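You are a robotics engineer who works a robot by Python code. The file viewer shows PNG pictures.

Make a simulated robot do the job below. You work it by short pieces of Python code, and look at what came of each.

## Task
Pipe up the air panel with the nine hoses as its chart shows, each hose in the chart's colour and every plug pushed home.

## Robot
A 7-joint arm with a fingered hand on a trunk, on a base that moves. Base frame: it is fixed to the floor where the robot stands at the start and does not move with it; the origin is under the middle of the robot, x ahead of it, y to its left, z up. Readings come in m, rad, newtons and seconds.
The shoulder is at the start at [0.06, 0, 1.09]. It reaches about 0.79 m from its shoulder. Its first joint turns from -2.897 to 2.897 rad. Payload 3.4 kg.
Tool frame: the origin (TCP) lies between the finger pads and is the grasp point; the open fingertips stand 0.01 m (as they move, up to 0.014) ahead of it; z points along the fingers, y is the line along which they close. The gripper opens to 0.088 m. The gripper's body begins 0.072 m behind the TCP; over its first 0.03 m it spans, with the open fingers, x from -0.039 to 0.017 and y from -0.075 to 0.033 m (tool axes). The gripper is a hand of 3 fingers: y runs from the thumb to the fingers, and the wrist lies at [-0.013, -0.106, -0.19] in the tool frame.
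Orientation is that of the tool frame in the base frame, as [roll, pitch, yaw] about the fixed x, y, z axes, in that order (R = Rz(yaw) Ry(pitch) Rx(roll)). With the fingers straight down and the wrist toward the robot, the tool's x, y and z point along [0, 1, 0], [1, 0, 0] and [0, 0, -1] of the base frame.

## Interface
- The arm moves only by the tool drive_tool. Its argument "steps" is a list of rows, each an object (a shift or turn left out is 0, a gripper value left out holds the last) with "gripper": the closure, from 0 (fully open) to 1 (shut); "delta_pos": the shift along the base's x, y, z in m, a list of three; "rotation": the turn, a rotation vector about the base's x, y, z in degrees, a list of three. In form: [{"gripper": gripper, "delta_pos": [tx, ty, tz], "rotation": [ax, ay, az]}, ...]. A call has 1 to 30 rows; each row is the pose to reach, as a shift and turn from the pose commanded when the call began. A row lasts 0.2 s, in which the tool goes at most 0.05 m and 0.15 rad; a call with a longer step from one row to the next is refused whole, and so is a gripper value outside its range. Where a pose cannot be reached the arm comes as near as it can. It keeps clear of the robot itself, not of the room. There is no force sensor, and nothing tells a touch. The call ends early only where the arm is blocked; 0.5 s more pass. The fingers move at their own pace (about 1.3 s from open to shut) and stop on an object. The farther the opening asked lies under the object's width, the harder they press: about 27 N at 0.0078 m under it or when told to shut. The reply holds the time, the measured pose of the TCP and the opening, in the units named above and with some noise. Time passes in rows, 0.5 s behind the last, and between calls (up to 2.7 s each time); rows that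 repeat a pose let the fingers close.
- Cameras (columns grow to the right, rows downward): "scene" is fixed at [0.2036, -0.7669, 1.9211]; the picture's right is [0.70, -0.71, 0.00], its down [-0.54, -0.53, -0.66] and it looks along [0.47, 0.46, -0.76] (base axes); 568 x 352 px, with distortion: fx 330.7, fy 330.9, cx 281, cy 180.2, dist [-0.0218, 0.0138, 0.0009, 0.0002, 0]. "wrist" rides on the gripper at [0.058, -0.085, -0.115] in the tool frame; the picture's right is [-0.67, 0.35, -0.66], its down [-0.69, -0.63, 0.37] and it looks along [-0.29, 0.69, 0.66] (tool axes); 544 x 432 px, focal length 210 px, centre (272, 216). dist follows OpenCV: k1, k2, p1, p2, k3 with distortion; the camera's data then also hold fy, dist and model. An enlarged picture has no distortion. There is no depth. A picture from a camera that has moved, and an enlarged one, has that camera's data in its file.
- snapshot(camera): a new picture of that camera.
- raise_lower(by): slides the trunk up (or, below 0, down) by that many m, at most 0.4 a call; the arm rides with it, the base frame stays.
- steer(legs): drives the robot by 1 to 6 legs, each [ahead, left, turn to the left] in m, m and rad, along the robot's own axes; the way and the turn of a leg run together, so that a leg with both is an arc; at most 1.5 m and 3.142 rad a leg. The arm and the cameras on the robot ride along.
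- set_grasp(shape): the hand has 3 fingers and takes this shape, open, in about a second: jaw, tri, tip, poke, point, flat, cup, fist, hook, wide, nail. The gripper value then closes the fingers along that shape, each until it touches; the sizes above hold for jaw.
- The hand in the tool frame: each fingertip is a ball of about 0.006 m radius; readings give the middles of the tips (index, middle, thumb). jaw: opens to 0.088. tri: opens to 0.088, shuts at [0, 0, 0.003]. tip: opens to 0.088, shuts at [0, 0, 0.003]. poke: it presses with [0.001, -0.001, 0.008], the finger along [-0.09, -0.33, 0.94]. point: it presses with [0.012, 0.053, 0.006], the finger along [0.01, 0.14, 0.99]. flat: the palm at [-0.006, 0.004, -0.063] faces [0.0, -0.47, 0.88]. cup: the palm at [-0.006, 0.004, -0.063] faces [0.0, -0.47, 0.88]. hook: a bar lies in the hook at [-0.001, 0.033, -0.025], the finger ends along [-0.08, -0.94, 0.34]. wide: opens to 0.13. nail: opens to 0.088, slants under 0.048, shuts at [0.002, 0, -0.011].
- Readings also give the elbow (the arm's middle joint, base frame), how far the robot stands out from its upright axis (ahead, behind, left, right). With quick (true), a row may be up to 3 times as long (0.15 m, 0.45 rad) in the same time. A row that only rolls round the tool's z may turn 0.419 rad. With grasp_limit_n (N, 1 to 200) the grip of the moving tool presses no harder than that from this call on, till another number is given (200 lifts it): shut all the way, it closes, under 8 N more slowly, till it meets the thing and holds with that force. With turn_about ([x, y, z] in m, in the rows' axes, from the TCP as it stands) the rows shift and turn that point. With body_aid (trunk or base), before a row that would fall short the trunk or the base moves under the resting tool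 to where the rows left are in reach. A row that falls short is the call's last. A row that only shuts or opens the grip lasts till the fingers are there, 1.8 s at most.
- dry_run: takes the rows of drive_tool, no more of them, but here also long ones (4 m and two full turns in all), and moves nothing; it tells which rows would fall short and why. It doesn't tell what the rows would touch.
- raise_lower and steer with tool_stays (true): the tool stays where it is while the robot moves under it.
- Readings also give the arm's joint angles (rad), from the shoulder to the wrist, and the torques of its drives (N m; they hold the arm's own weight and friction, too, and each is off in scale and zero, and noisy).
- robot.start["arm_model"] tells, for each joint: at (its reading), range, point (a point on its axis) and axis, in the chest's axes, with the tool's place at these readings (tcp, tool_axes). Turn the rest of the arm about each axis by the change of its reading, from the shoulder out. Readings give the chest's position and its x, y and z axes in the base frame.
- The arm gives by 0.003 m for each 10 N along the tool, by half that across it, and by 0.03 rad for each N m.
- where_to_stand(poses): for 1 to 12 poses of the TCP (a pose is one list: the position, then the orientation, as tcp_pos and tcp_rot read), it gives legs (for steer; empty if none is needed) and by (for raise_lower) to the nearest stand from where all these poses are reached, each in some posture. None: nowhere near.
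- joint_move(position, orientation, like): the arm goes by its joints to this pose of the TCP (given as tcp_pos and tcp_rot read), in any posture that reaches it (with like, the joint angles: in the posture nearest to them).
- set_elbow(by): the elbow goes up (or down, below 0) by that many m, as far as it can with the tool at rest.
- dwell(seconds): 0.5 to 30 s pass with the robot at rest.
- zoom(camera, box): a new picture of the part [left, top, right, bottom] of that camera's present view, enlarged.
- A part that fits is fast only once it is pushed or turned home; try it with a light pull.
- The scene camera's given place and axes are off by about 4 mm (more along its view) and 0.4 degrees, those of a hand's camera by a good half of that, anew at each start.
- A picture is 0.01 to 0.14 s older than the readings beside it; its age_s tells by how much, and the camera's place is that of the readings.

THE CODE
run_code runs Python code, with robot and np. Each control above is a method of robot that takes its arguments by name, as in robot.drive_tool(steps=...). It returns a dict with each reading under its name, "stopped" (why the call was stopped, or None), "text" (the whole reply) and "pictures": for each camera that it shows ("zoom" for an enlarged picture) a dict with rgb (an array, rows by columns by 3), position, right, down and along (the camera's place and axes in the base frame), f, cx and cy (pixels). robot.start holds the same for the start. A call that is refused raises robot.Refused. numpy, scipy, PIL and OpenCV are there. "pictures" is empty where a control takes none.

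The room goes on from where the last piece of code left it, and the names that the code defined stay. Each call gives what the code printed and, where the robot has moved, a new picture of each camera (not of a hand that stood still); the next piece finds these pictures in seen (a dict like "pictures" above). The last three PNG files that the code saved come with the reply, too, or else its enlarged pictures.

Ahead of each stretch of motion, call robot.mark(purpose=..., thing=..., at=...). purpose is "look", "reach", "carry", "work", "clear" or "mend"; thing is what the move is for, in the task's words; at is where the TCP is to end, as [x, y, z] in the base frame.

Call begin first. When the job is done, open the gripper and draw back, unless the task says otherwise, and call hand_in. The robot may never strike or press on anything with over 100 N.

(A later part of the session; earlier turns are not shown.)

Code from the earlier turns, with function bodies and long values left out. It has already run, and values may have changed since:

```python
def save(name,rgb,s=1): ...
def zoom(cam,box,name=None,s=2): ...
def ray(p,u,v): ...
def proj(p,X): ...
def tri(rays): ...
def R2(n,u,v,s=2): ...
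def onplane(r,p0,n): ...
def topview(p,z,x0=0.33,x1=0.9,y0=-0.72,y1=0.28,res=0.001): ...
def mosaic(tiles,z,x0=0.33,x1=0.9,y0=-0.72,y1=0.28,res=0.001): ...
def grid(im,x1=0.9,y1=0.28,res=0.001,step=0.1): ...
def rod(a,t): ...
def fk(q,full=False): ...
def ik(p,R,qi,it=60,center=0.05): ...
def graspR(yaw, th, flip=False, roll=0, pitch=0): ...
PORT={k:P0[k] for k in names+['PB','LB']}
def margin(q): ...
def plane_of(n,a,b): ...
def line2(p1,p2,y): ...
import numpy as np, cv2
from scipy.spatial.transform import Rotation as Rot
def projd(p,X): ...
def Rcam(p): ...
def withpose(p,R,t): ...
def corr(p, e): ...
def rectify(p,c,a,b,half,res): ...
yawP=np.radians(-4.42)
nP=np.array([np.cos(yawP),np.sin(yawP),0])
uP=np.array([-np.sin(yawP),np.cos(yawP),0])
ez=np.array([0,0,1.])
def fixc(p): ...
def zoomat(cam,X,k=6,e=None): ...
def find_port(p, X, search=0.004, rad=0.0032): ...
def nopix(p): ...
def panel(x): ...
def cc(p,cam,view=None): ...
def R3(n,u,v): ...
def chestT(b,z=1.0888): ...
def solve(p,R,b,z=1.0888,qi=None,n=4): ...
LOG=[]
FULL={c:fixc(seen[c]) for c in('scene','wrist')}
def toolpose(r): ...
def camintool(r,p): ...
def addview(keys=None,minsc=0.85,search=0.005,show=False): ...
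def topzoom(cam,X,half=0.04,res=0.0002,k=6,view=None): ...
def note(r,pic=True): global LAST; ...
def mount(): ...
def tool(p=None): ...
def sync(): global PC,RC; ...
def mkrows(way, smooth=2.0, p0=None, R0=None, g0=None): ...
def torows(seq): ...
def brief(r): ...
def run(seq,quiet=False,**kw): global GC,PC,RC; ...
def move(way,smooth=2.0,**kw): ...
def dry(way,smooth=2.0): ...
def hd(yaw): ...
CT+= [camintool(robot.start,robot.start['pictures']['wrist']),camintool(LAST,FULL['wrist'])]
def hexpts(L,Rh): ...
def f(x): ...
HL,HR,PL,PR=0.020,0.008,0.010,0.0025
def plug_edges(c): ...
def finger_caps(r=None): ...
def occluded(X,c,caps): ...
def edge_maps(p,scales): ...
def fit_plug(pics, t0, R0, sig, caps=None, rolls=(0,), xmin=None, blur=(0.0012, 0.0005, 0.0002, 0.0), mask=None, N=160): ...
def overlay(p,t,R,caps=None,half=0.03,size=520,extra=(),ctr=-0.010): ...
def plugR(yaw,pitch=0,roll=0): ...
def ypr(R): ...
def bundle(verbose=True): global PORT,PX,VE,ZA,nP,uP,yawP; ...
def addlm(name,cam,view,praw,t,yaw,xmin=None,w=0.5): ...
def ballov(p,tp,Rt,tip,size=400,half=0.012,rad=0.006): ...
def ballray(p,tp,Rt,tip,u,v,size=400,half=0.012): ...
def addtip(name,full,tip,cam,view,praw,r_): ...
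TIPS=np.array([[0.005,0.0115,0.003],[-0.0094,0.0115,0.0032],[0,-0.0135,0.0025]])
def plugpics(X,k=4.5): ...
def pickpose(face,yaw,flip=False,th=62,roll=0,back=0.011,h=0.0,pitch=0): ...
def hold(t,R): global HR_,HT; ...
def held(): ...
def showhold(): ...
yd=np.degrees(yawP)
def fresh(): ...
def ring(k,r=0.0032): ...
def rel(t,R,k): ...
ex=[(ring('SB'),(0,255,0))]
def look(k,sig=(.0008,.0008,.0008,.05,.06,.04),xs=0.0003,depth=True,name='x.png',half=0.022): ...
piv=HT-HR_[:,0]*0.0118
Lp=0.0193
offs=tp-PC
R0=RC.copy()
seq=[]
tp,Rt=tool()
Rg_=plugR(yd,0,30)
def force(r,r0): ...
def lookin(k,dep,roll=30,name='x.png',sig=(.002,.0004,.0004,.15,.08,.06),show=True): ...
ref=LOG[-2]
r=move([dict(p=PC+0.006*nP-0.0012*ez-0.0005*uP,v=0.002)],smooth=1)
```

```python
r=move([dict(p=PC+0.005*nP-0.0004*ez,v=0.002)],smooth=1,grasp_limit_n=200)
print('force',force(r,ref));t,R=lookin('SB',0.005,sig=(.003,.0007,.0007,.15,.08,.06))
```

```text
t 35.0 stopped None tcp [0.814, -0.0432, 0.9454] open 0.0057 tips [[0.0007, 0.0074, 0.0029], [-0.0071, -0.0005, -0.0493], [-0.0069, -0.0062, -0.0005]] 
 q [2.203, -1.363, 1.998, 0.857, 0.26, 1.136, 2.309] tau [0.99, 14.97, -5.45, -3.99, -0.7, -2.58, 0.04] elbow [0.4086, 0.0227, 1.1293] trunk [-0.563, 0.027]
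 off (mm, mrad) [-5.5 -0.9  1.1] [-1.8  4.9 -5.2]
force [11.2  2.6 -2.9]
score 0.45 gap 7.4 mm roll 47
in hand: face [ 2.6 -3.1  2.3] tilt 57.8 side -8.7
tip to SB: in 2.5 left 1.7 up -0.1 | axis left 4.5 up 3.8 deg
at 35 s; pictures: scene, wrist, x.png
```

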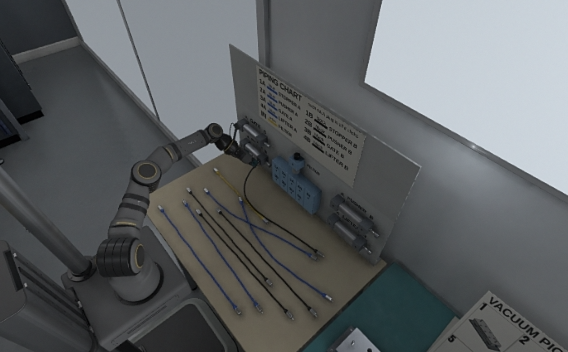

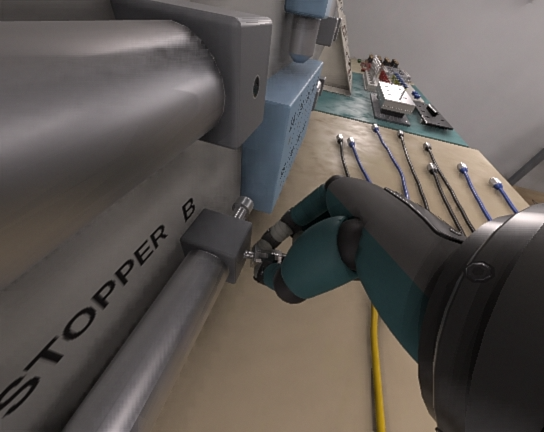

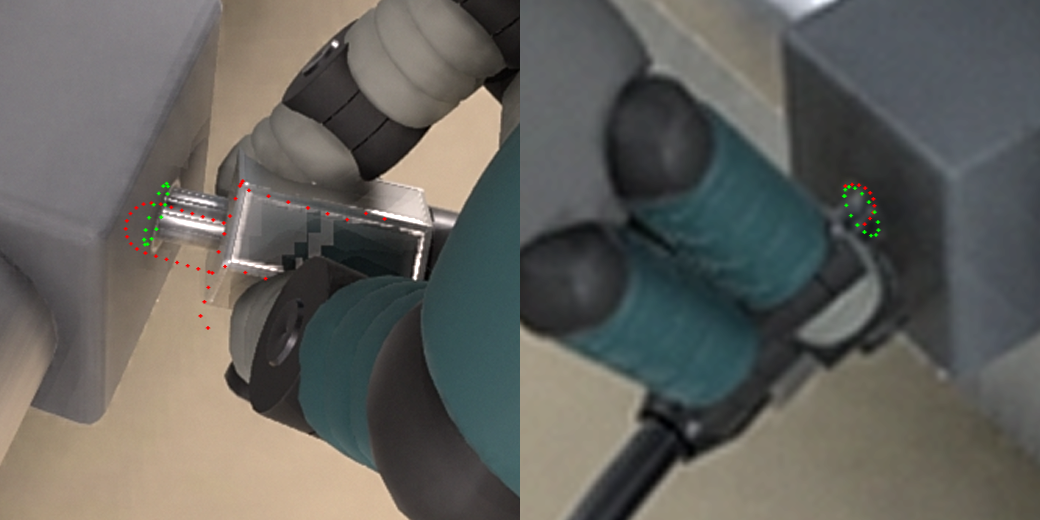

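```python
robot.mark(purpose='mend',thing='first black hose, plug at STOPPER B',at=[float(x) for x in PC-0.008*nP])
r=move([dict(p=PC-0.008*nP,v=0.003)],smooth=1,grasp_limit_n=16)
print('force',force(r,ref))
pw=cc(zoomat('wrist',PORT['SB']-0.008*nP,6),'wrist');ps=cc(zoomat('scene',PORT['SB'],6),'scene')
R0=plugR(yd+10,0,30);t0=PORT['SB']-R0[:,0]*0.0075
t,R,sc=fit_plug([pw],t0,R0,[.001,.001,.001,.15,.12,.12],caps=finger_caps(),N=400,mask=lambda P:P[:,0]<0.006,rolls=np.radians([0,-20,20]));print(sc,ypr(R));hold(t,R);showhold();rel(t,R,'SB')
save('x.png',np.hstack([overlay(pw,t,R,finger_caps(),extra=ex,ctr=-0.004,half=0.026),overlay(ps,t,R,finger_caps(),half=0.03,ctr=-0.004,extra=ex)]));save('y.png',pw['rgb'],2)
```

```text
t 36.2 stopped None tcp [0.8107, -0.0435, 0.9442] open 0.0063 tips [[0.0007, 0.0074, 0.0029], [-0.0071, -0.0005, -0.0493], [-0.0027, -0.0085, 0.0018]] 
 q [2.164, -1.347, 1.993, 0.92, 0.26, 1.107, 2.304] tau [-0.82, 14.76, -5.16, -2.69, -0.41, -0.69, 0.01] elbow [0.4012, 0.0305, 1.1309] trunk [-0.563, 0.027]
 off (mm, mrad) [ 0.2 -0.7  0.8] [-1.5  1.9  2.3]
force [ 0.1  2.2 -0.7]
0.501689478290211 [ 0.  -8.5 26.5]
in hand: face [ 6.5 -1.1  4.1] tilt 62.3 side -8.8
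tip to SB: in 4.0 left 0.3 up 1.3 | axis left 5.0 up 8.5 deg
at 36 s; pictures: scene, wrist, x.png, y.png
```

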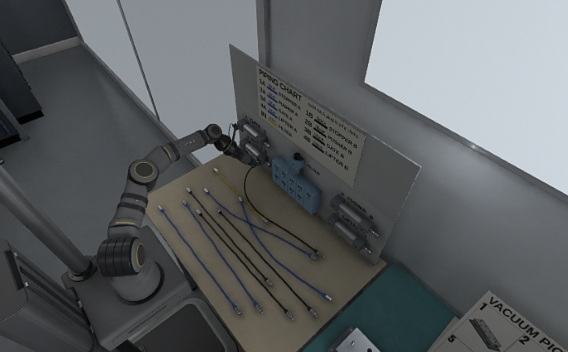

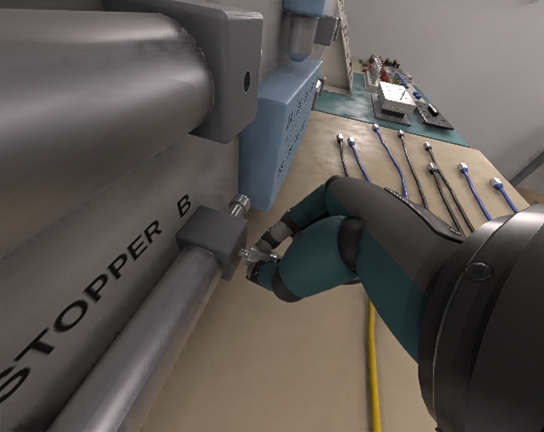

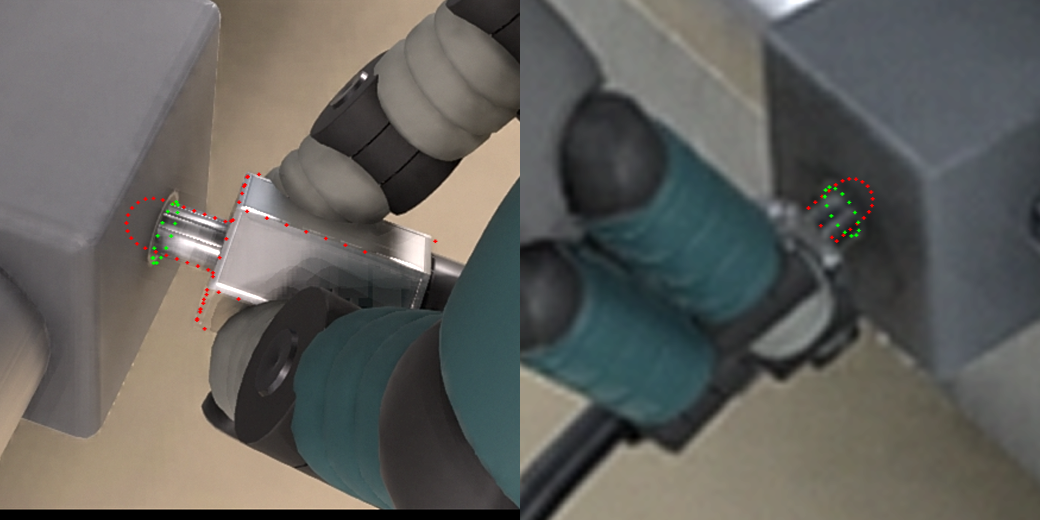

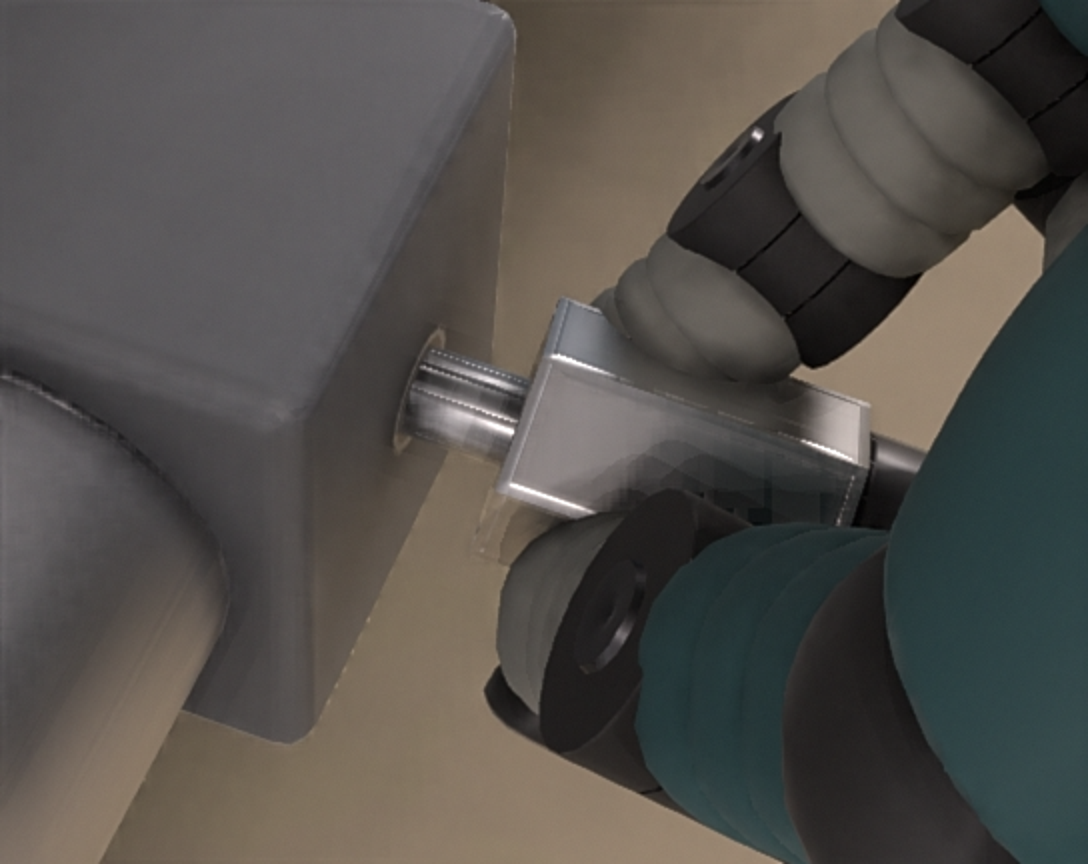

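```python
r=run([(PC,RC,1.0)]*2+mkrows([dict(p=PC-0.0055*nP,v=0.002)],1),grasp_limit_n=2)
print('force',force(r,ref))
pw=cc(zoomat('wrist',PORT['SB']-0.008*nP,6),'wrist');ps=cc(zoomat('scene',PORT['SB'],6),'scene')
R0=plugR(yd+3,-5,30);t0=PORT['SB']-R0[:,0]*0.0075
t,R,sc=fit_plug([pw],t0,R0,[.003,.001,.001,.15,.12,.12],caps=finger_caps(),N=400,mask=lambda P:P[:,0]<0.005,rolls=np.radians([0,-20,20]));print(sc,ypr(R));hold(t,R);showhold();rel(t,R,'SB')
save('x.png',np.hstack([overlay(pw,t,R,finger_caps(),extra=ex,ctr=-0.004,half=0.026),overlay(ps,t,R,finger_caps(),half=0.03,ctr=-0.004,extra=ex)]))
```

```text
t 38.0 stopped None tcp [0.8059, -0.0422, 0.9434] open 0.0093 tips [[0.0005, 0.0085, 0.004], [-0.0066, -0.0031, -0.0441], [-0.0012, -0.0105, 0.002]] 
 q [2.135, -1.337, 1.99, 0.969, 0.262, 1.087, 2.302] tau [-0.85, 13.86, -4.72, -1.96, -0.32, 0.01, -0.03] elbow [0.3954, 0.0344, 1.1381] trunk [-0.563, 0.027]
 off (mm, mrad) [ 0.1 -0.6 -1.5] [-2.4  1.9  2. ]
force [-3.   1.3 -1.4]
0.6460533627438648 [-1.  -9.6 27.8]
in hand: face [11.3 -1.4  6.5] tilt 63.4 side -7.8
tip to SB: in 3.9 left 0.1 up 0.1 | axis left 4.0 up 9.6 deg
at 38 s; pictures: scene, wrist, x.png
```

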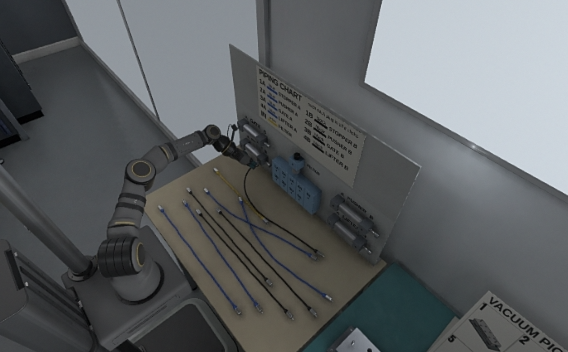

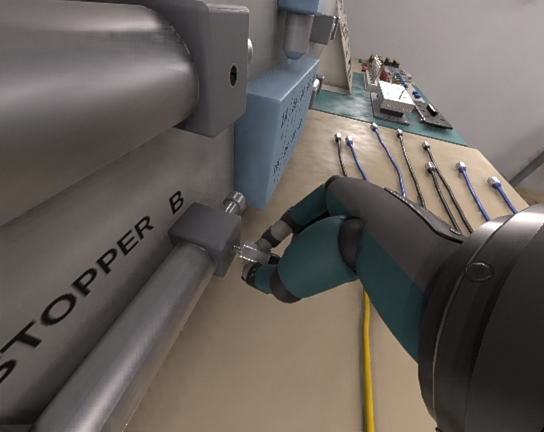

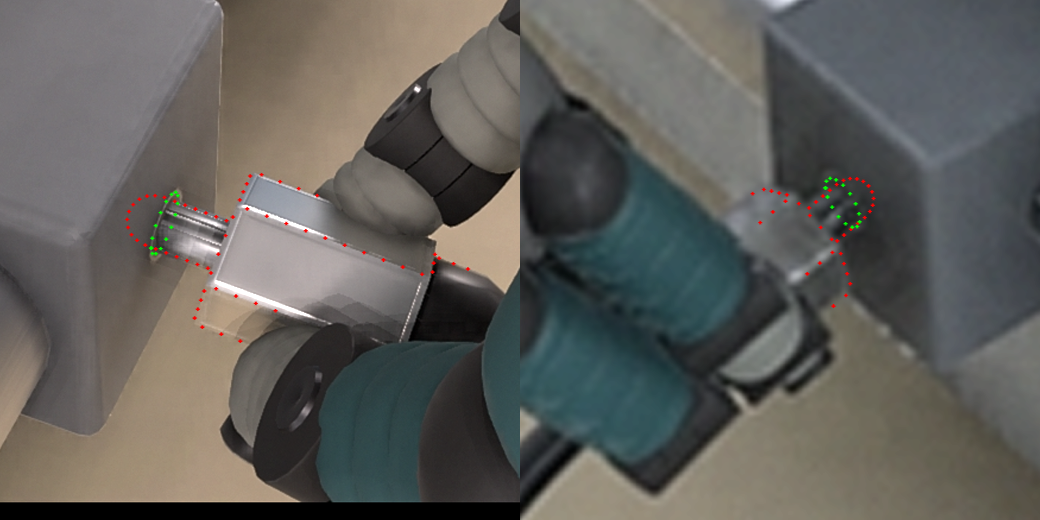

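```python
robot.mark(purpose='work',thing='first black hose, plug into STOPPER B',at=[float(x) for x in PORT['SB']-0.012*nP])
def fitin(k,t,R,sig=(.002,.0005,.0005,.1,.07,.07),rolls=(0,)):
    dep=PL-(PORT[k]-t)@nP
    pw=cc(zoomat('wrist',t-0.006*nP,5),'wrist');t0=PORT[k]-R[:,0]*(PL-dep)
    t,R,sc=fit_plug([pw],t0,R,sig,caps=finger_caps(),N=300,mask=lambda P:P[:,0]<PL-dep-0.0015,rolls=np.radians(rolls))
    print('score %.2f gap %.1f roll %.0f'%(sc,(PORT[k]-t)@nP*1e3,ypr(R)[2]),end=' ');rel(t,R,k);hold(t,R);showhold()
    return t,R,overlay(pw,t,R,finger_caps(),extra=[(ring(k),(0,255,0))],ctr=-0.005,half=0.024,size=400)
ims=[]
r=run([(PC,RC,1.0)]+mkrows([dict(p=PC+0.003*nP+0.0042*ez+0.0015*uP,v=0.002)],1),grasp_limit_n=15)
print('force',force(r,ref));t,R,im=fitin('SB',t,plugR(yd,0,28));ims.append(im)
r=move([dict(p=PC+0.005*nP,v=0.002)],1)
print('force',force(r,ref));t,R,im=fitin('SB',t,R);ims.append(im)
save('x.png',np.hstack(ims))
```

```text
t 39.6 stopped None tcp [0.8073, -0.0417, 0.9482] open 0.0061 tips [[0.0023, 0.0085, 0.0041], [-0.007, -0.0023, -0.0498], [-0.0034, -0.0077, 0.0013]] 
 q [2.15, -1.339, 1.988, 0.937, 0.262, 1.112, 2.299] tau [-1.64, 15.09, -4.87, -4.27, -0.32, -1.04, 0.03] elbow [0.3982, 0.0307, 1.1366] trunk [-0.563, 0.027]
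 off (mm, mrad) [-1.8 -1.4  0. ] [-0.7  4.3 -2.2]
force [ 1.   4.3 -0.3]
score 0.64 gap 6.7 roll 29 tip to SB: in 3.3 left -0.2 up 0.4 | axis left 6.4 up -2.4 deg
in hand: face [ 8.  -0.1  8.2] tilt 51.4 side -10.4
t 40.9 stopped None tcp [0.8107, -0.0429, 0.9486] open 0.0061 tips [[0.0023, 0.0085, 0.0041], [-0.007, -0.0023, -0.0498], [-0.0067, -0.0063, 0.001]] 
 q [2.173, -1.347, 1.99, 0.899, 0.265, 1.127, 2.299] tau [-0.87, 15.09, -5.52, -5.07, -0.41, -2.23, 0.15] elbow [0.4017, 0.0293, 1.1366] trunk [-0.563, 0.027]
 off (mm, mrad) [-4.1 -1.9 -0.7] [-2.3  4.3 -3. ]
force [ 7.8  4.8 -1.2]
score 0.55 gap 6.4 roll 27 tip to SB: in 3.4 left 0.6 up 0.7 | axis left 10.7 up 1.1 deg
in hand: face [ 6.2 -0.7  6.4] tilt 55.0 side -14.8
at 41 s; pictures: scene, wrist, x.png
```

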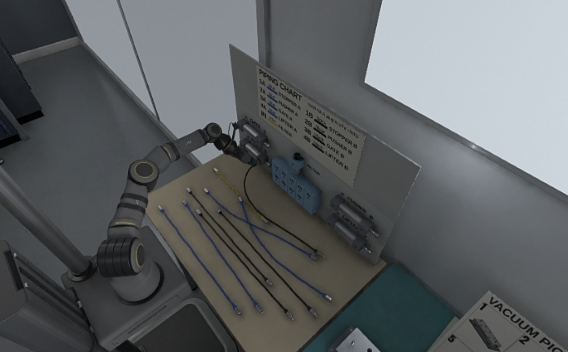

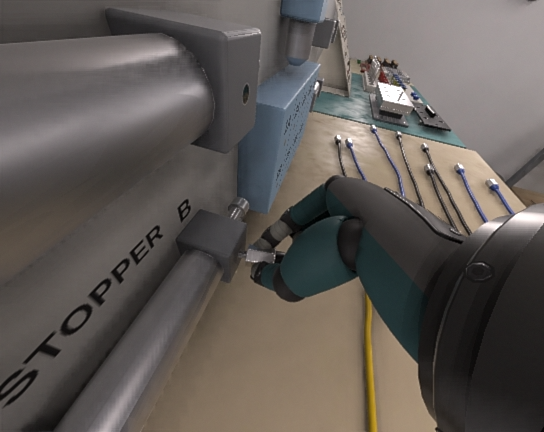

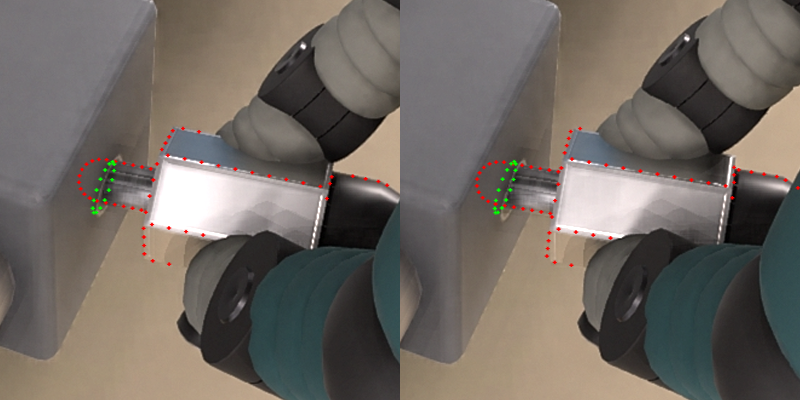

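```python
robot.mark(purpose='mend',thing='first black hose, plug at STOPPER B',at=[float(x) for x in PC-0.008*nP])
r=run(mkrows([dict(p=PC-0.007*nP-0.0015*ez,v=0.003)],1)+[(PC-0.007*nP-0.0015*ez,RC,0.79)]*3)
t,R,im=fitin('SB',t,plugR(yd+3,-8,28),sig=(.002,.0005,.0005,.15,.15,.15))
save('x.png',np.hstack([im,overlay(cc(zoomat('scene',t),'scene'),t,R,size=400)]))
```

```text
t 43.3 stopped None tcp [0.8068, -0.0392, 0.9469] open 0.0175 tips [[0.0001, 0.0144, 0.0039], [-0.007, -0.0035, -0.0397], [-0.0015, -0.0151, 0.002]] 
 q [2.142, -1.339, 1.984, 0.949, 0.265, 1.101, 2.299] tau [0.06, 13.69, -4.89, -2.23, -0.47, -0.17, 0.01] elbow [0.3941, 0.0344, 1.1375] trunk [-0.563, 0.027]
 off (mm, mrad) [ 0.3  0.1 -0.6] [-2.4  1.1  2. ]
score 0.59 gap 5.8 roll 29 tip to SB: in 4.0 left 0.1 up 0.8 | axis left 4.6 up 10.0 deg
in hand: face [9.  0.9 8.4] tilt 63.8 side -8.4
at 43 s; pictures: scene, wrist, x.png
```

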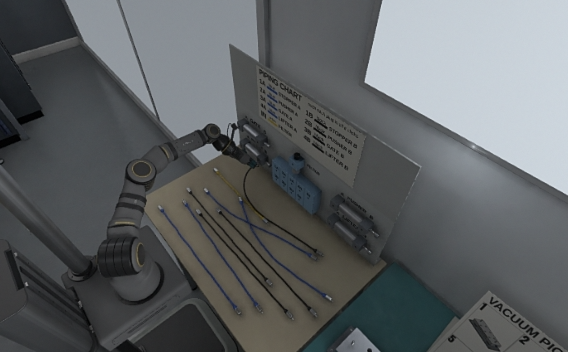

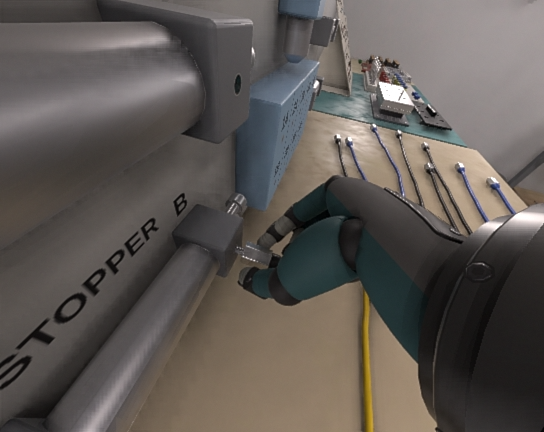

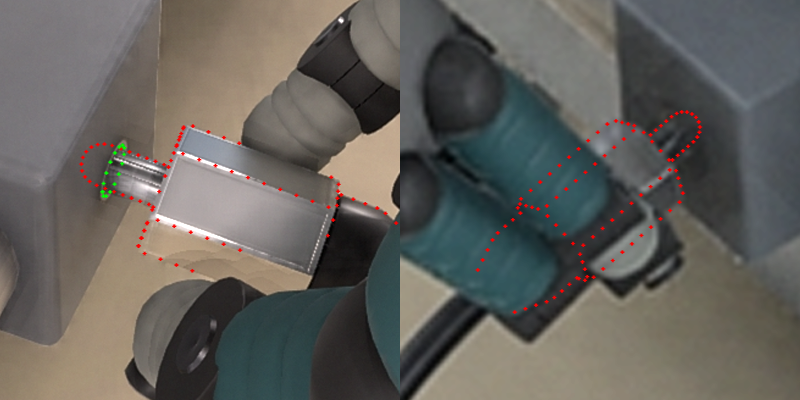

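```python
fresh();t,R,im0=fitin('SB',t,R,sig=(.001,.0005,.0005,.1,.1,.1))
r=note(robot.set_grasp(shape='jaw'));GC=0.0
t,R,im1=fitin('SB',t,R,sig=(.001,.0005,.0005,.1,.1,.1))
def jawpose(t,R,th,flip=False,front=0.0075,dh=0.0,roll=0):
    d=R[:,0];yaw=np.degrees(np.arctan2(d[1],d[0]));pit=-np.degrees(np.arcsin(d[2]))
    Rh=graspR(yaw,th,flip,roll,pit);B=plugR(yaw,pit);T=TIPS@Rh.T@B
    off=np.array([-front-T[:,0].max(),-(T[0,1]*0.6+T[1,1]*0.4+T[2,1])/2,dh-(T[0,2]+T[1,2]+T[2,2])/3])
    print('tips on plug',((T+off)*1e3).round(1).tolist())
    return t+B@off,Rh
pg,Rg=jawpose(t,R,57)
sync()
r=run(mkrows([dict(p=pg,R=Rg,n=4)],1,g0=0.7))
t,R,im2=fitin('SB',t,R,sig=(.001,.0005,.0005,.1,.1,.1))
r=run([(PC,RC,1.0)],grasp_limit_n=20)
t,R,im3=fitin('SB',t,R,sig=(.001,.0005,.0005,.1,.1,.1))
save('x.png',np.hstack([im0,im1,im2,im3]))
```

```text
score 0.61 gap 5.8 roll 30 tip to SB: in 4.0 left 0.0 up 0.6 | axis left 4.6 up 9.9 deg
in hand: face [8.9 1.  8.6] tilt 63.7 side -8.4
score 0.48 gap 7.1 roll 27 tip to SB: in 1.0 left 1.6 up 3.3 | axis left 6.0 up 35.9 deg
in hand: face [ 6.9 -0.   9. ] tilt 90.1 side -9.3
tips on plug [[-7.5, -12.5, 3.4], [-19.5, -12.5, -4.6], [-12.0, 12.5, 1.1]]
t 46.3 stopped None tcp [0.8045, -0.0437, 0.9401] open 0.0265 tips [[0.0055, 0.0185, 0.0027], [-0.0086, 0.0191, 0.0031], [-0.0003, -0.0193, 0.0023]] 
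 q [1.806, -1.48, 1.916, 1.506, -0.058, 0.407, 2.978] tau [0.23, 10.96, -6.6, -0.67, -0.23, 0.1, -0.01] elbow [0.3267, 0.087, 1.1024] trunk [-0.563, 0.027]
 off (mm, mrad) [ 0.  -0.7  1.7] [10.7 43.3 -7.5]
score 0.68 gap 7.0 roll 26 tip to SB: in 1.0 left -0.6 up 0.4 | axis left 6.1 up 35.7 deg
in hand: face [ 5.6  0.3 11.2] tilt 59.2 side -0.8
t 47.8 stopped None tcp [0.8041, -0.0435, 0.9402] open 0.0077 tips [[0.0043, 0.0064, 0.0013], [-0.008, 0.01, 0.0027], [-0.0002, -0.0059, 0.0014]] 
 q [1.806, -1.48, 1.916, 1.506, -0.058, 0.408, 2.976] tau [0.01, 11.26, -6.61, -0.72, -0.25, -0.09, -0.02] elbow [0.3267, 0.087, 1.1024] trunk [-0.563, 0.027]
 off (mm, mrad) [-0.3 -0.5  2. ] [10.3 43.5 -8.3]
score 0.73 gap 7.6 roll 23 tip to SB: in -0.6 left -0.1 up 1.1 | axis left 1.1 up 46.1 deg
in hand: face [ 4.7 -0.8 11.5] tilt 69.9 side 3.2
at 48 s; pictures: scene, wrist, x.png
```

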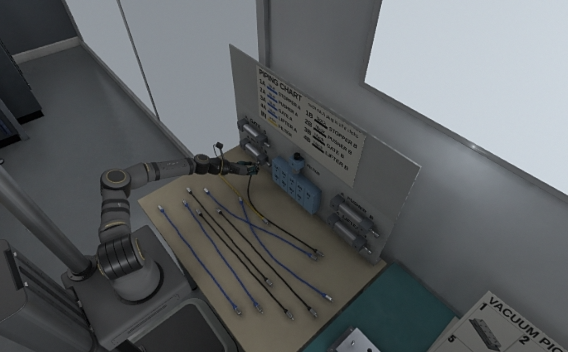

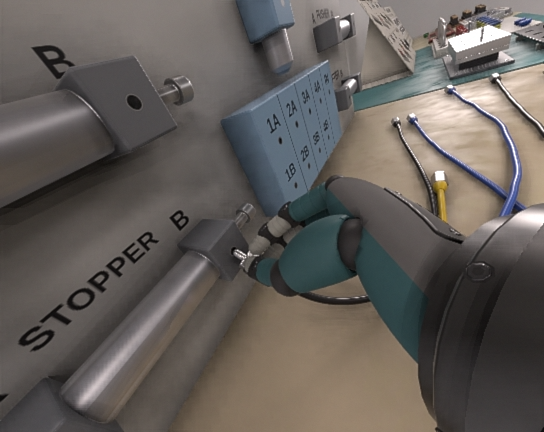

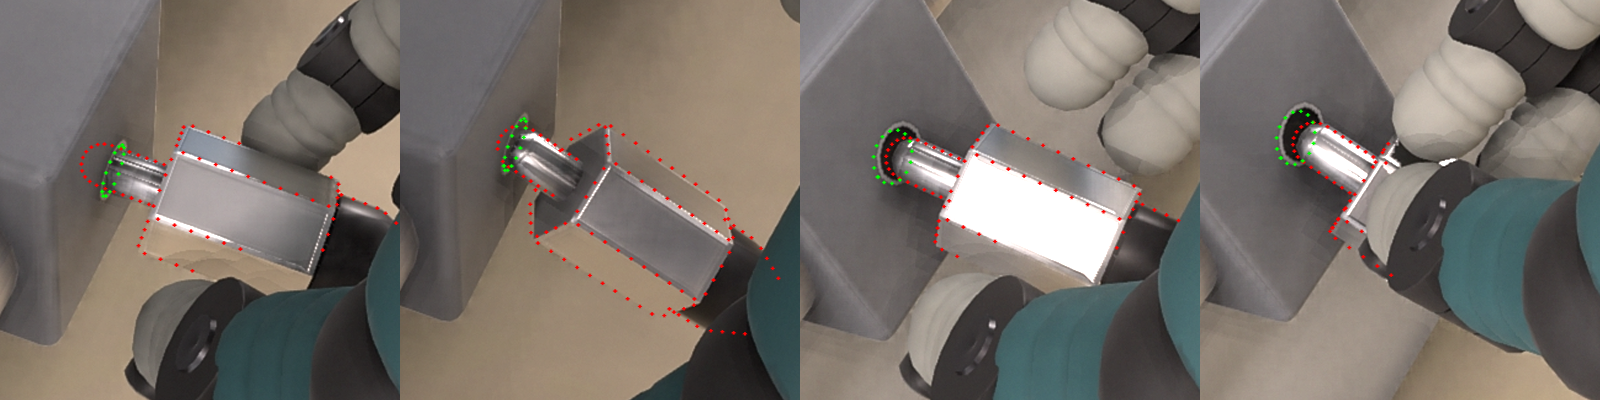

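```python
r=run([(PC,RC,g) for g in(0.92,0.86,0.8,0.74,0.7)])
```

```text
t 50.1 stopped None tcp [0.8045, -0.0439, 0.9402] open 0.0242 tips [[0.0051, 0.0193, 0.003], [-0.0094, 0.0192, 0.0025], [-0.0006, -0.02, 0.0027]] 
 q [1.806, -1.48, 1.916, 1.504, -0.058, 0.407, 2.976] tau [0.14, 11.09, -6.57, -0.74, -0.25, 0.06, 0.0] elbow [0.3296, 0.0869, 1.1052] trunk [-0.563, 0.027]
 off (mm, mrad) [-0.  -0.9  1.8] [10.8 43.5 -8.7]
at 50 s; pictures: scene, wrist
```

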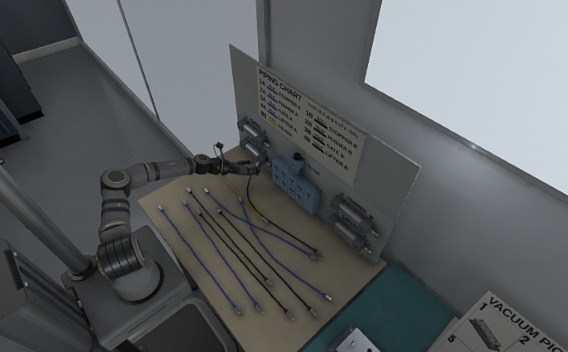

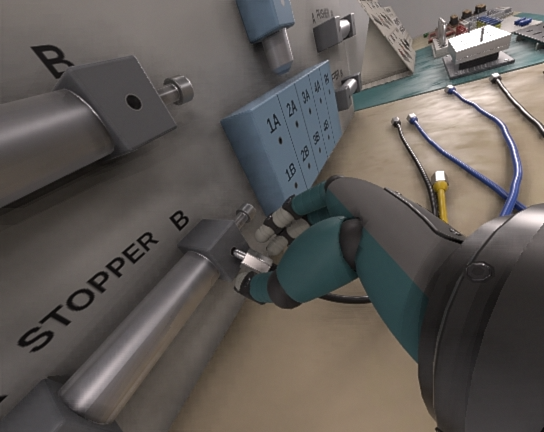

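```python
fresh();v=addview();
pw=cc(zoomat('wrist',t-0.01*R[:,0],4),'wrist');ps=cc(zoomat('scene',t,6),'scene')
t,R,sc=fit_plug([pw],t,plugR(0,-42,25),[.002,.002,.002,.15,.15,.15],caps=finger_caps(),N=400,rolls=np.radians([0,-20,20]));print(sc,ypr(R));rel(t,R,'SB');hold(t,R);showhold()
save('x.png',np.hstack([overlay(pw,t,R,finger_caps(),extra=ex,half=0.035),overlay(ps,t,R,None,half=0.035,extra=ex)]))
```

```text
view 6 1A(0.99 0.7 0.7) 2A(0.99 0.3 0.7) 3A(0.98 -0.0 0.8) 4A(0.98 -0.3 0.8) IN(0.99 -0.6 0.9) 1B(0.99 0.8 0.6) 2B(0.98 0.4 0.5) 3B(0.99 0.2 0.6) 4B(0.99 -0.1 0.6) GB(0.93 1.1 0.8) -SB(0.42) PA(0.97 -2.2 1.4) PB(0.98 -3.7 1.6) LA(0.95 -1.4 0.8) LB(0.88 -3.1 0.6)
0.6929228849553535 [  2.1 -44.1  20.9]
tip to SB: in 0.9 left -1.3 up -0.1 | axis left 5.1 up 44.1 deg
in hand: face [ 4.3  0.8 12.5] tilt 67.7 side -0.7
at 50 s; pictures: x.png
```

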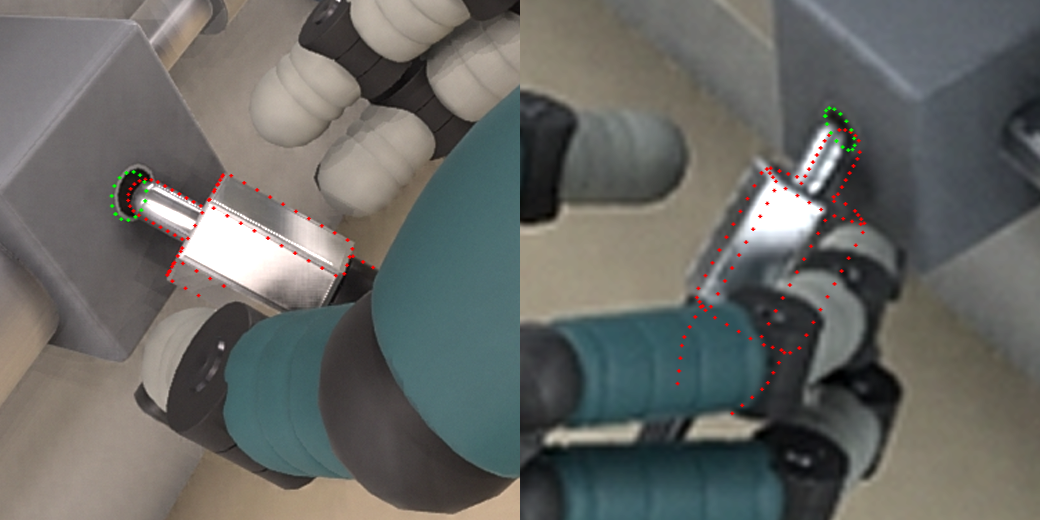

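```python
bundle()
pw=cc(zoomat('wrist',t-0.01*R[:,0],4),'wrist',v);ps=cc(zoomat('scene',t,6),'scene');ex=[(ring('SB'),(0,255,0))]
t0=t+0.002*(pw['position']-t)/np.linalg.norm(pw['position']-t)
t,R,sc=fit_plug([pw,ps],t0,R,[.0015,.0015,.0015,.1,.05,.05],caps=finger_caps(),N=500,xmin=[-1,-0.012],mask=lambda P:P[:,0]<0.008);print(sc,ypr(R));rel(t,R,'SB');hold(t,R);showhold()
save('x.png',np.hstack([overlay(pw,t,R,finger_caps(),extra=ex,half=0.03),overlay(ps,t,R,None,half=0.03,extra=ex)]))
print(mount()[0],np.std([c[0] for c in CT],0))
```

```text
rms 0.72 panel [ 0.8068 -0.242  -0.0881  0.0439  0.9826  0.9306  1.0864  0.9456  1.0504  0.3196  0.1998 -0.1997 -0.3196] sd [0.2 0.2 0.5 0.  0.3 0.3 0.3 0.3 0.3 0.1 0.1 0.1 0.1] ZA 0.8676 0.4
scene [ 0.4  7.1  0.8  1.2 -0.6  4.5] wrist [-1.   1.   0.3  2.8 -1.6  3.1]
 view 4 [ 0.4 -0.8 -0.1  0.1 -0.2  0.3]
 view 5 [0.2 0.2 0.1 0.3 0.  0. ]
 view 6 [ 0.9  0.1  0.3 -0.2  0.3 -1.2]
0.6151620871040787 [  0.6 -42.9  22.7]
tip to SB: in 0.5 left -0.1 up 0.9 | axis left 4.2 up 42.9 deg
in hand: face [ 5.  -0.8 11.8] tilt 66.5 side 0.4
[ 0.0581 -0.0859 -0.1145] [0.0007 0.0007 0.0008]
at 50 s; pictures: x.png
```

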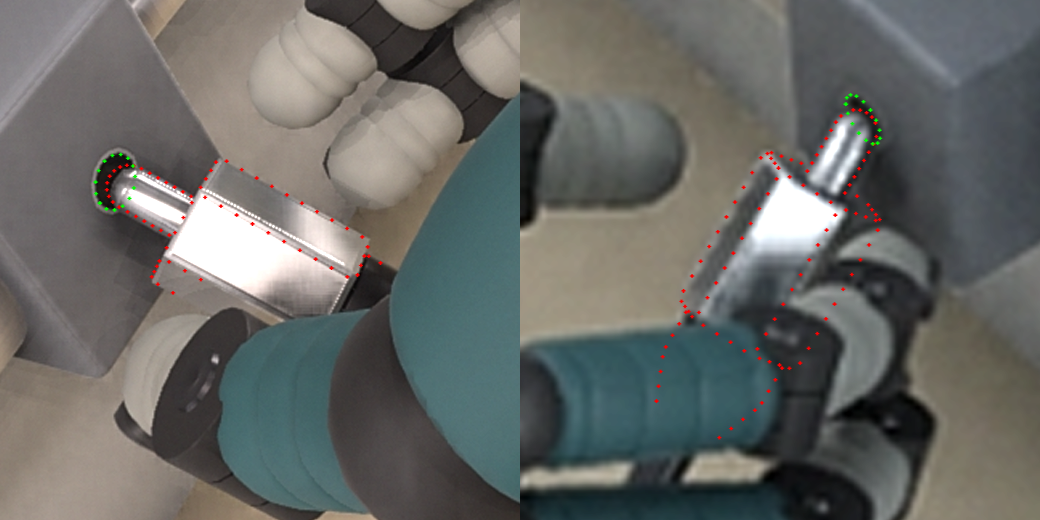

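```python
VSIG=np.array([.001]*3+[.0005]*3)
pg,Rg=jawpose(t,R,70,dh=-0.0007)
r=move([dict(p=pg,R=Rg,v=0.003)],1)
def tipsrel(t,R):
    tp,Rt=tool();d=R[:,0];B=plugR(np.degrees(np.arctan2(d[1],d[0])),-np.degrees(np.arcsin(d[2])))
    print('tips on plug',[((tp+Rt@x-t)@B*1e3).round(1).tolist() for x in np.array(LAST['fingertips'])])
tipsrel(t,R)
pw=cc(zoomat('wrist',t-0.01*R[:,0],4),'wrist');ps=cc(zoomat('scene',t,6),'scene')
save('x.png',np.hstack([overlay(pw,t,R,finger_caps(),extra=ex,half=0.03),overlay(ps,t,R,None,half=0.03,extra=ex)]))
```

```text
tips on plug [[-7.5, -12.5, 1.4], [-21.0, -12.5, -3.7], [-12.4, 12.5, 0.2]]
t 51.3 stopped None tcp [0.805, -0.0428, 0.9344] open 0.0242 tips [[0.0051, 0.0193, 0.003], [-0.0094, 0.0192, 0.0025], [-0.0006, -0.02, 0.0027]] 
 q [1.874, -1.361, 2.002, 1.449, -0.138, 0.497, 2.892] tau [0.63, 12.06, -5.8, -1.22, -0.37, 0.02, 0.02] elbow [0.3416, 0.0739, 1.1273] trunk [-0.563, 0.027]
 off (mm, mrad) [-0.8  0.4  1.9] [ 5.1 42.6 -6.9]
tips on plug [[-6.9, -19.9, 3.1], [-20.9, -19.7, -0.8], [-12.1, 19.4, 1.7]]
at 51 s; pictures: scene, wrist, x.png
```

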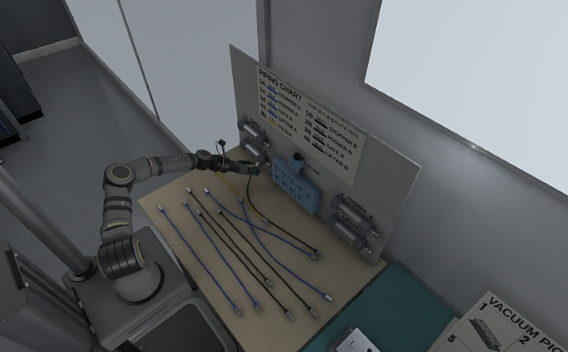

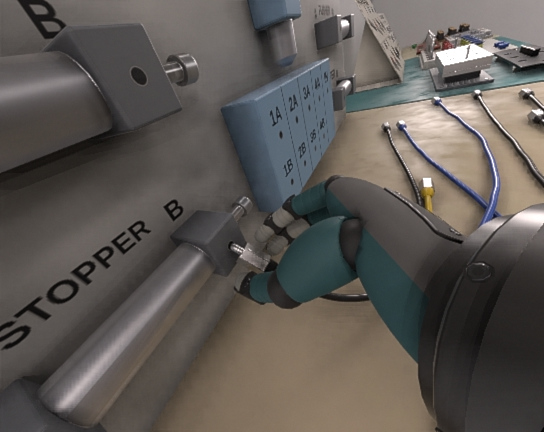

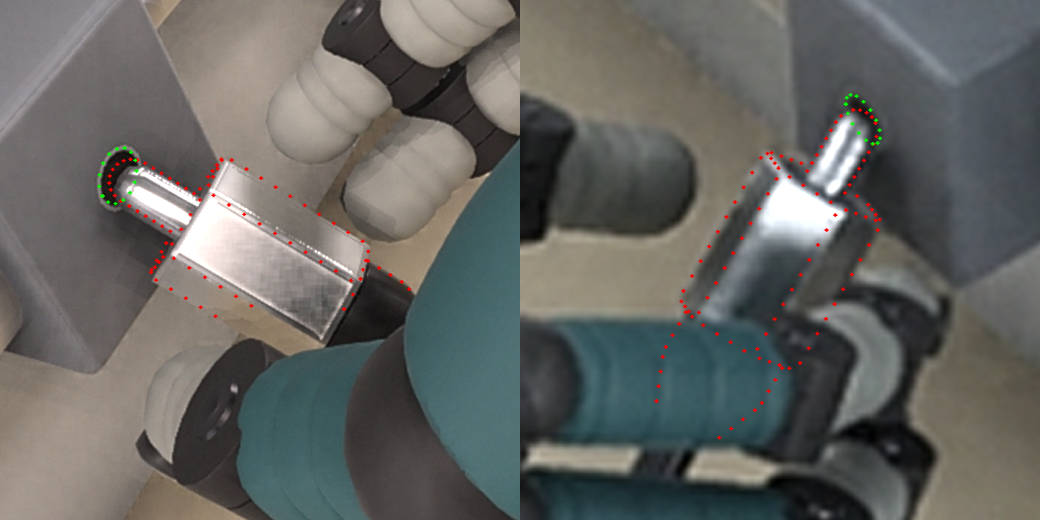

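```python
sync()
pg,Rg=jawpose(t,R,71,dh=-0.0009,front=0.0072)
r=run(mkrows([dict(p=pg,R=Rg,g=0.76,v=0.002)],1)+[(pg,Rg,0.76),(pg,Rg,1.0)],grasp_limit_n=18)
tipsrel(t,R)
pw=cc(zoomat('wrist',t-0.01*R[:,0],4),'wrist');ps=cc(zoomat('scene',t,6),'scene')
t,R,sc=fit_plug([pw,ps],t,R,[.001,.001,.001,.15,.08,.08],caps=finger_caps(),N=400,xmin=[-1,-0.003],mask=lambda P:P[:,0]<0.008);print(sc,ypr(R));rel(t,R,'SB');hold(t,R);showhold()
save('x.png',np.hstack([overlay(pw,t,R,finger_caps(),extra=ex,half=0.03),overlay(ps,t,R,None,half=0.03,extra=ex)]))
```

```text
tips on plug [[-7.2, -12.5, 1.1], [-20.8, -12.5, -3.8], [-12.1, 12.5, -0.0]]
t 53.5 stopped None tcp [0.8064, -0.0444, 0.9315] open 0.0082 tips [[0.0055, 0.0101, 0.0031], [-0.0094, 0.0106, 0.0024], [-0.0001, -0.0104, 0.0014]] 
 q [1.869, -1.396, 1.986, 1.445, -0.133, 0.487, 2.925] tau [0.66, 11.74, -6.65, -0.66, -0.31, 0.22, 0.01] elbow [0.3415, 0.0773, 1.1218] trunk [-0.563, 0.027]
 off (mm, mrad) [ 1.   0.1 -0.5] [ 1.6  0.1 -8. ]
tips on plug [[-6.4, -11.1, 0.2], [-20.7, -11.5, -4.0], [-12.1, 9.4, -0.1]]
0.5884125317554316 [  1.1 -40.1  33.4]
tip to SB: in 0.8 left 0.1 up 0.1 | axis left 4.7 up 40.1 deg
in hand: face [11.  -1.1  5.5] tilt 68.2 side -0.8
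at 54 s; pictures: scene, wrist, x.png
```

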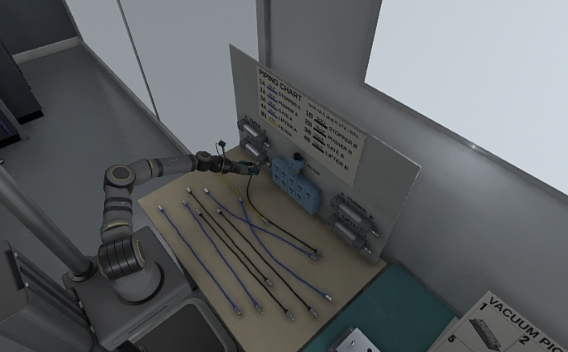

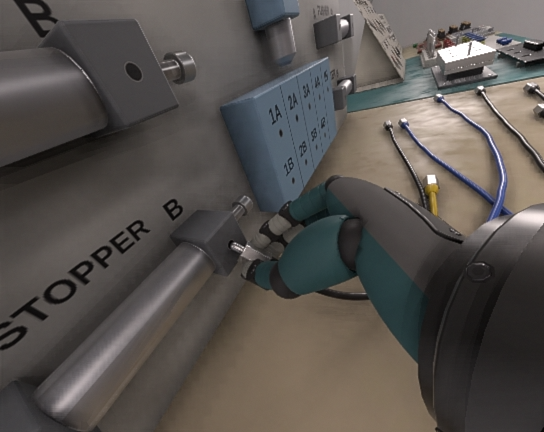

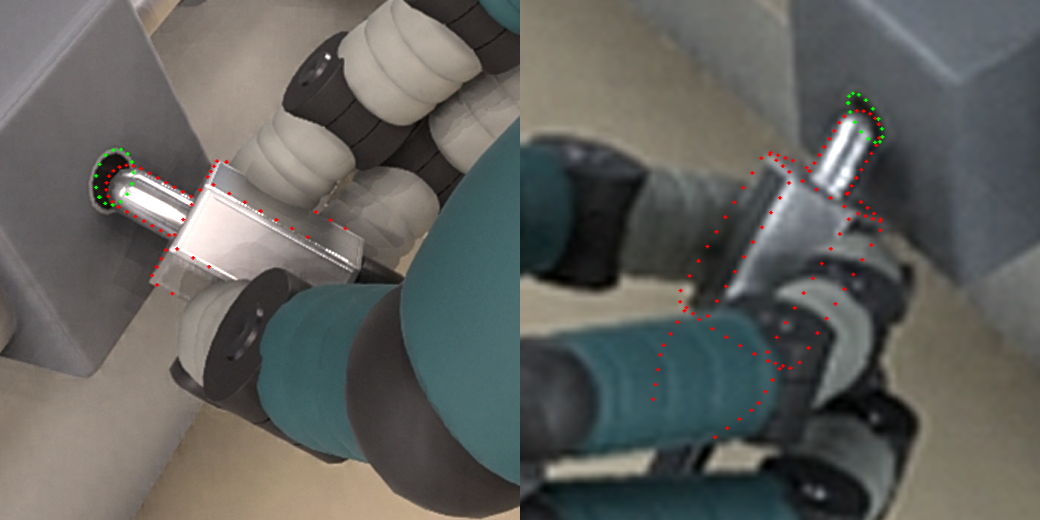

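```python
def pc(X): d=np.asarray(X)-PORT['3A'];return np.array([d@nP,d@uP,X[2]]).round(4)
for nm,n,uv in[('PB tl','c',(647,344)),('PB tr','c',(742,414)),('PB br','c',(724,487)),('V tl','a',(148,124)),('V bl','a',(150,357)),('V tr','a',(654,556)),('F tl','a',(347,88)),('F tr','a',(447,167)),('F br','a',(444,253))]:
    print(nm,pc(onplane(R3(n,*uv),PORT['3A'],nP)))
z=onplane(R3('c',742,414),PORT['3A'],nP)[2];print('back',pc(onplane(R3('c',836,338),[0,0,z],ez)))
z=onplane(R3('a',654,556),PORT['3A'],nP)[2];print('back',pc(onplane(R3('a',745,490),[0,0,z],ez)))
print('knob',pc(onplane(R3('a',447,55),PORT['3A'],uP)),{k:pc(PORT[k]) for k in('PB','GA','F')})
tp,Rt=tool();ps=cc(zoomat('scene',tp+Rt@np.array([0.02,-0.06,-0.09]),4),'scene')
im=cv2.resize(np.clip(ps['rgb']*1.5,0,255).astype(np.uint8),None,fx=2,fy=2,interpolation=cv2.INTER_CUBIC)
cpos=cc(FULL['wrist'],'wrist');
for X in[cpos['position']-s*cpos['along'] for s in(0,0.01,0.02,0.03,0.04)]+[tp+Rt@np.array([-0.013,-0.106,-0.19])]:
    u=projd(ps,X)*2+0.5;cv2.circle(im,(int(u[0]),int(u[1])),2,(255,0,0),-1)
save('x.png',im);print(ps['f']*2/np.linalg.norm(cpos['position']-ps['position'])/1000,'px/mm')
```

```text
PB tl [ 0.     -0.3044  1.0671]
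PB tr [ 0.     -0.3346  1.0703]
PB br [ 0.     -0.3368  1.0386]
V tl [0.     0.1116 1.0205]
V bl [-0.      0.1132  0.9077]
V tr [ 0.     -0.1151  1.0203]
F tl [0.     0.0202 1.1062]
F tr [-0.     -0.0221  1.1071]
F br [ 0.     -0.023   1.0721]
back [ 0.0358 -0.3354  1.0703]
back [ 0.0372 -0.1148  1.0203]
knob [ 0.0194 -0.      1.1222] {'PB': array([-0.    , -0.3196,  1.0504]), 'GA': array([0.    , 0.3196, 1.0504]), 'F': array([0.    , 0.    , 1.0864])}
2.018129268931312 px/mm
at 54 s; pictures: x.png
```

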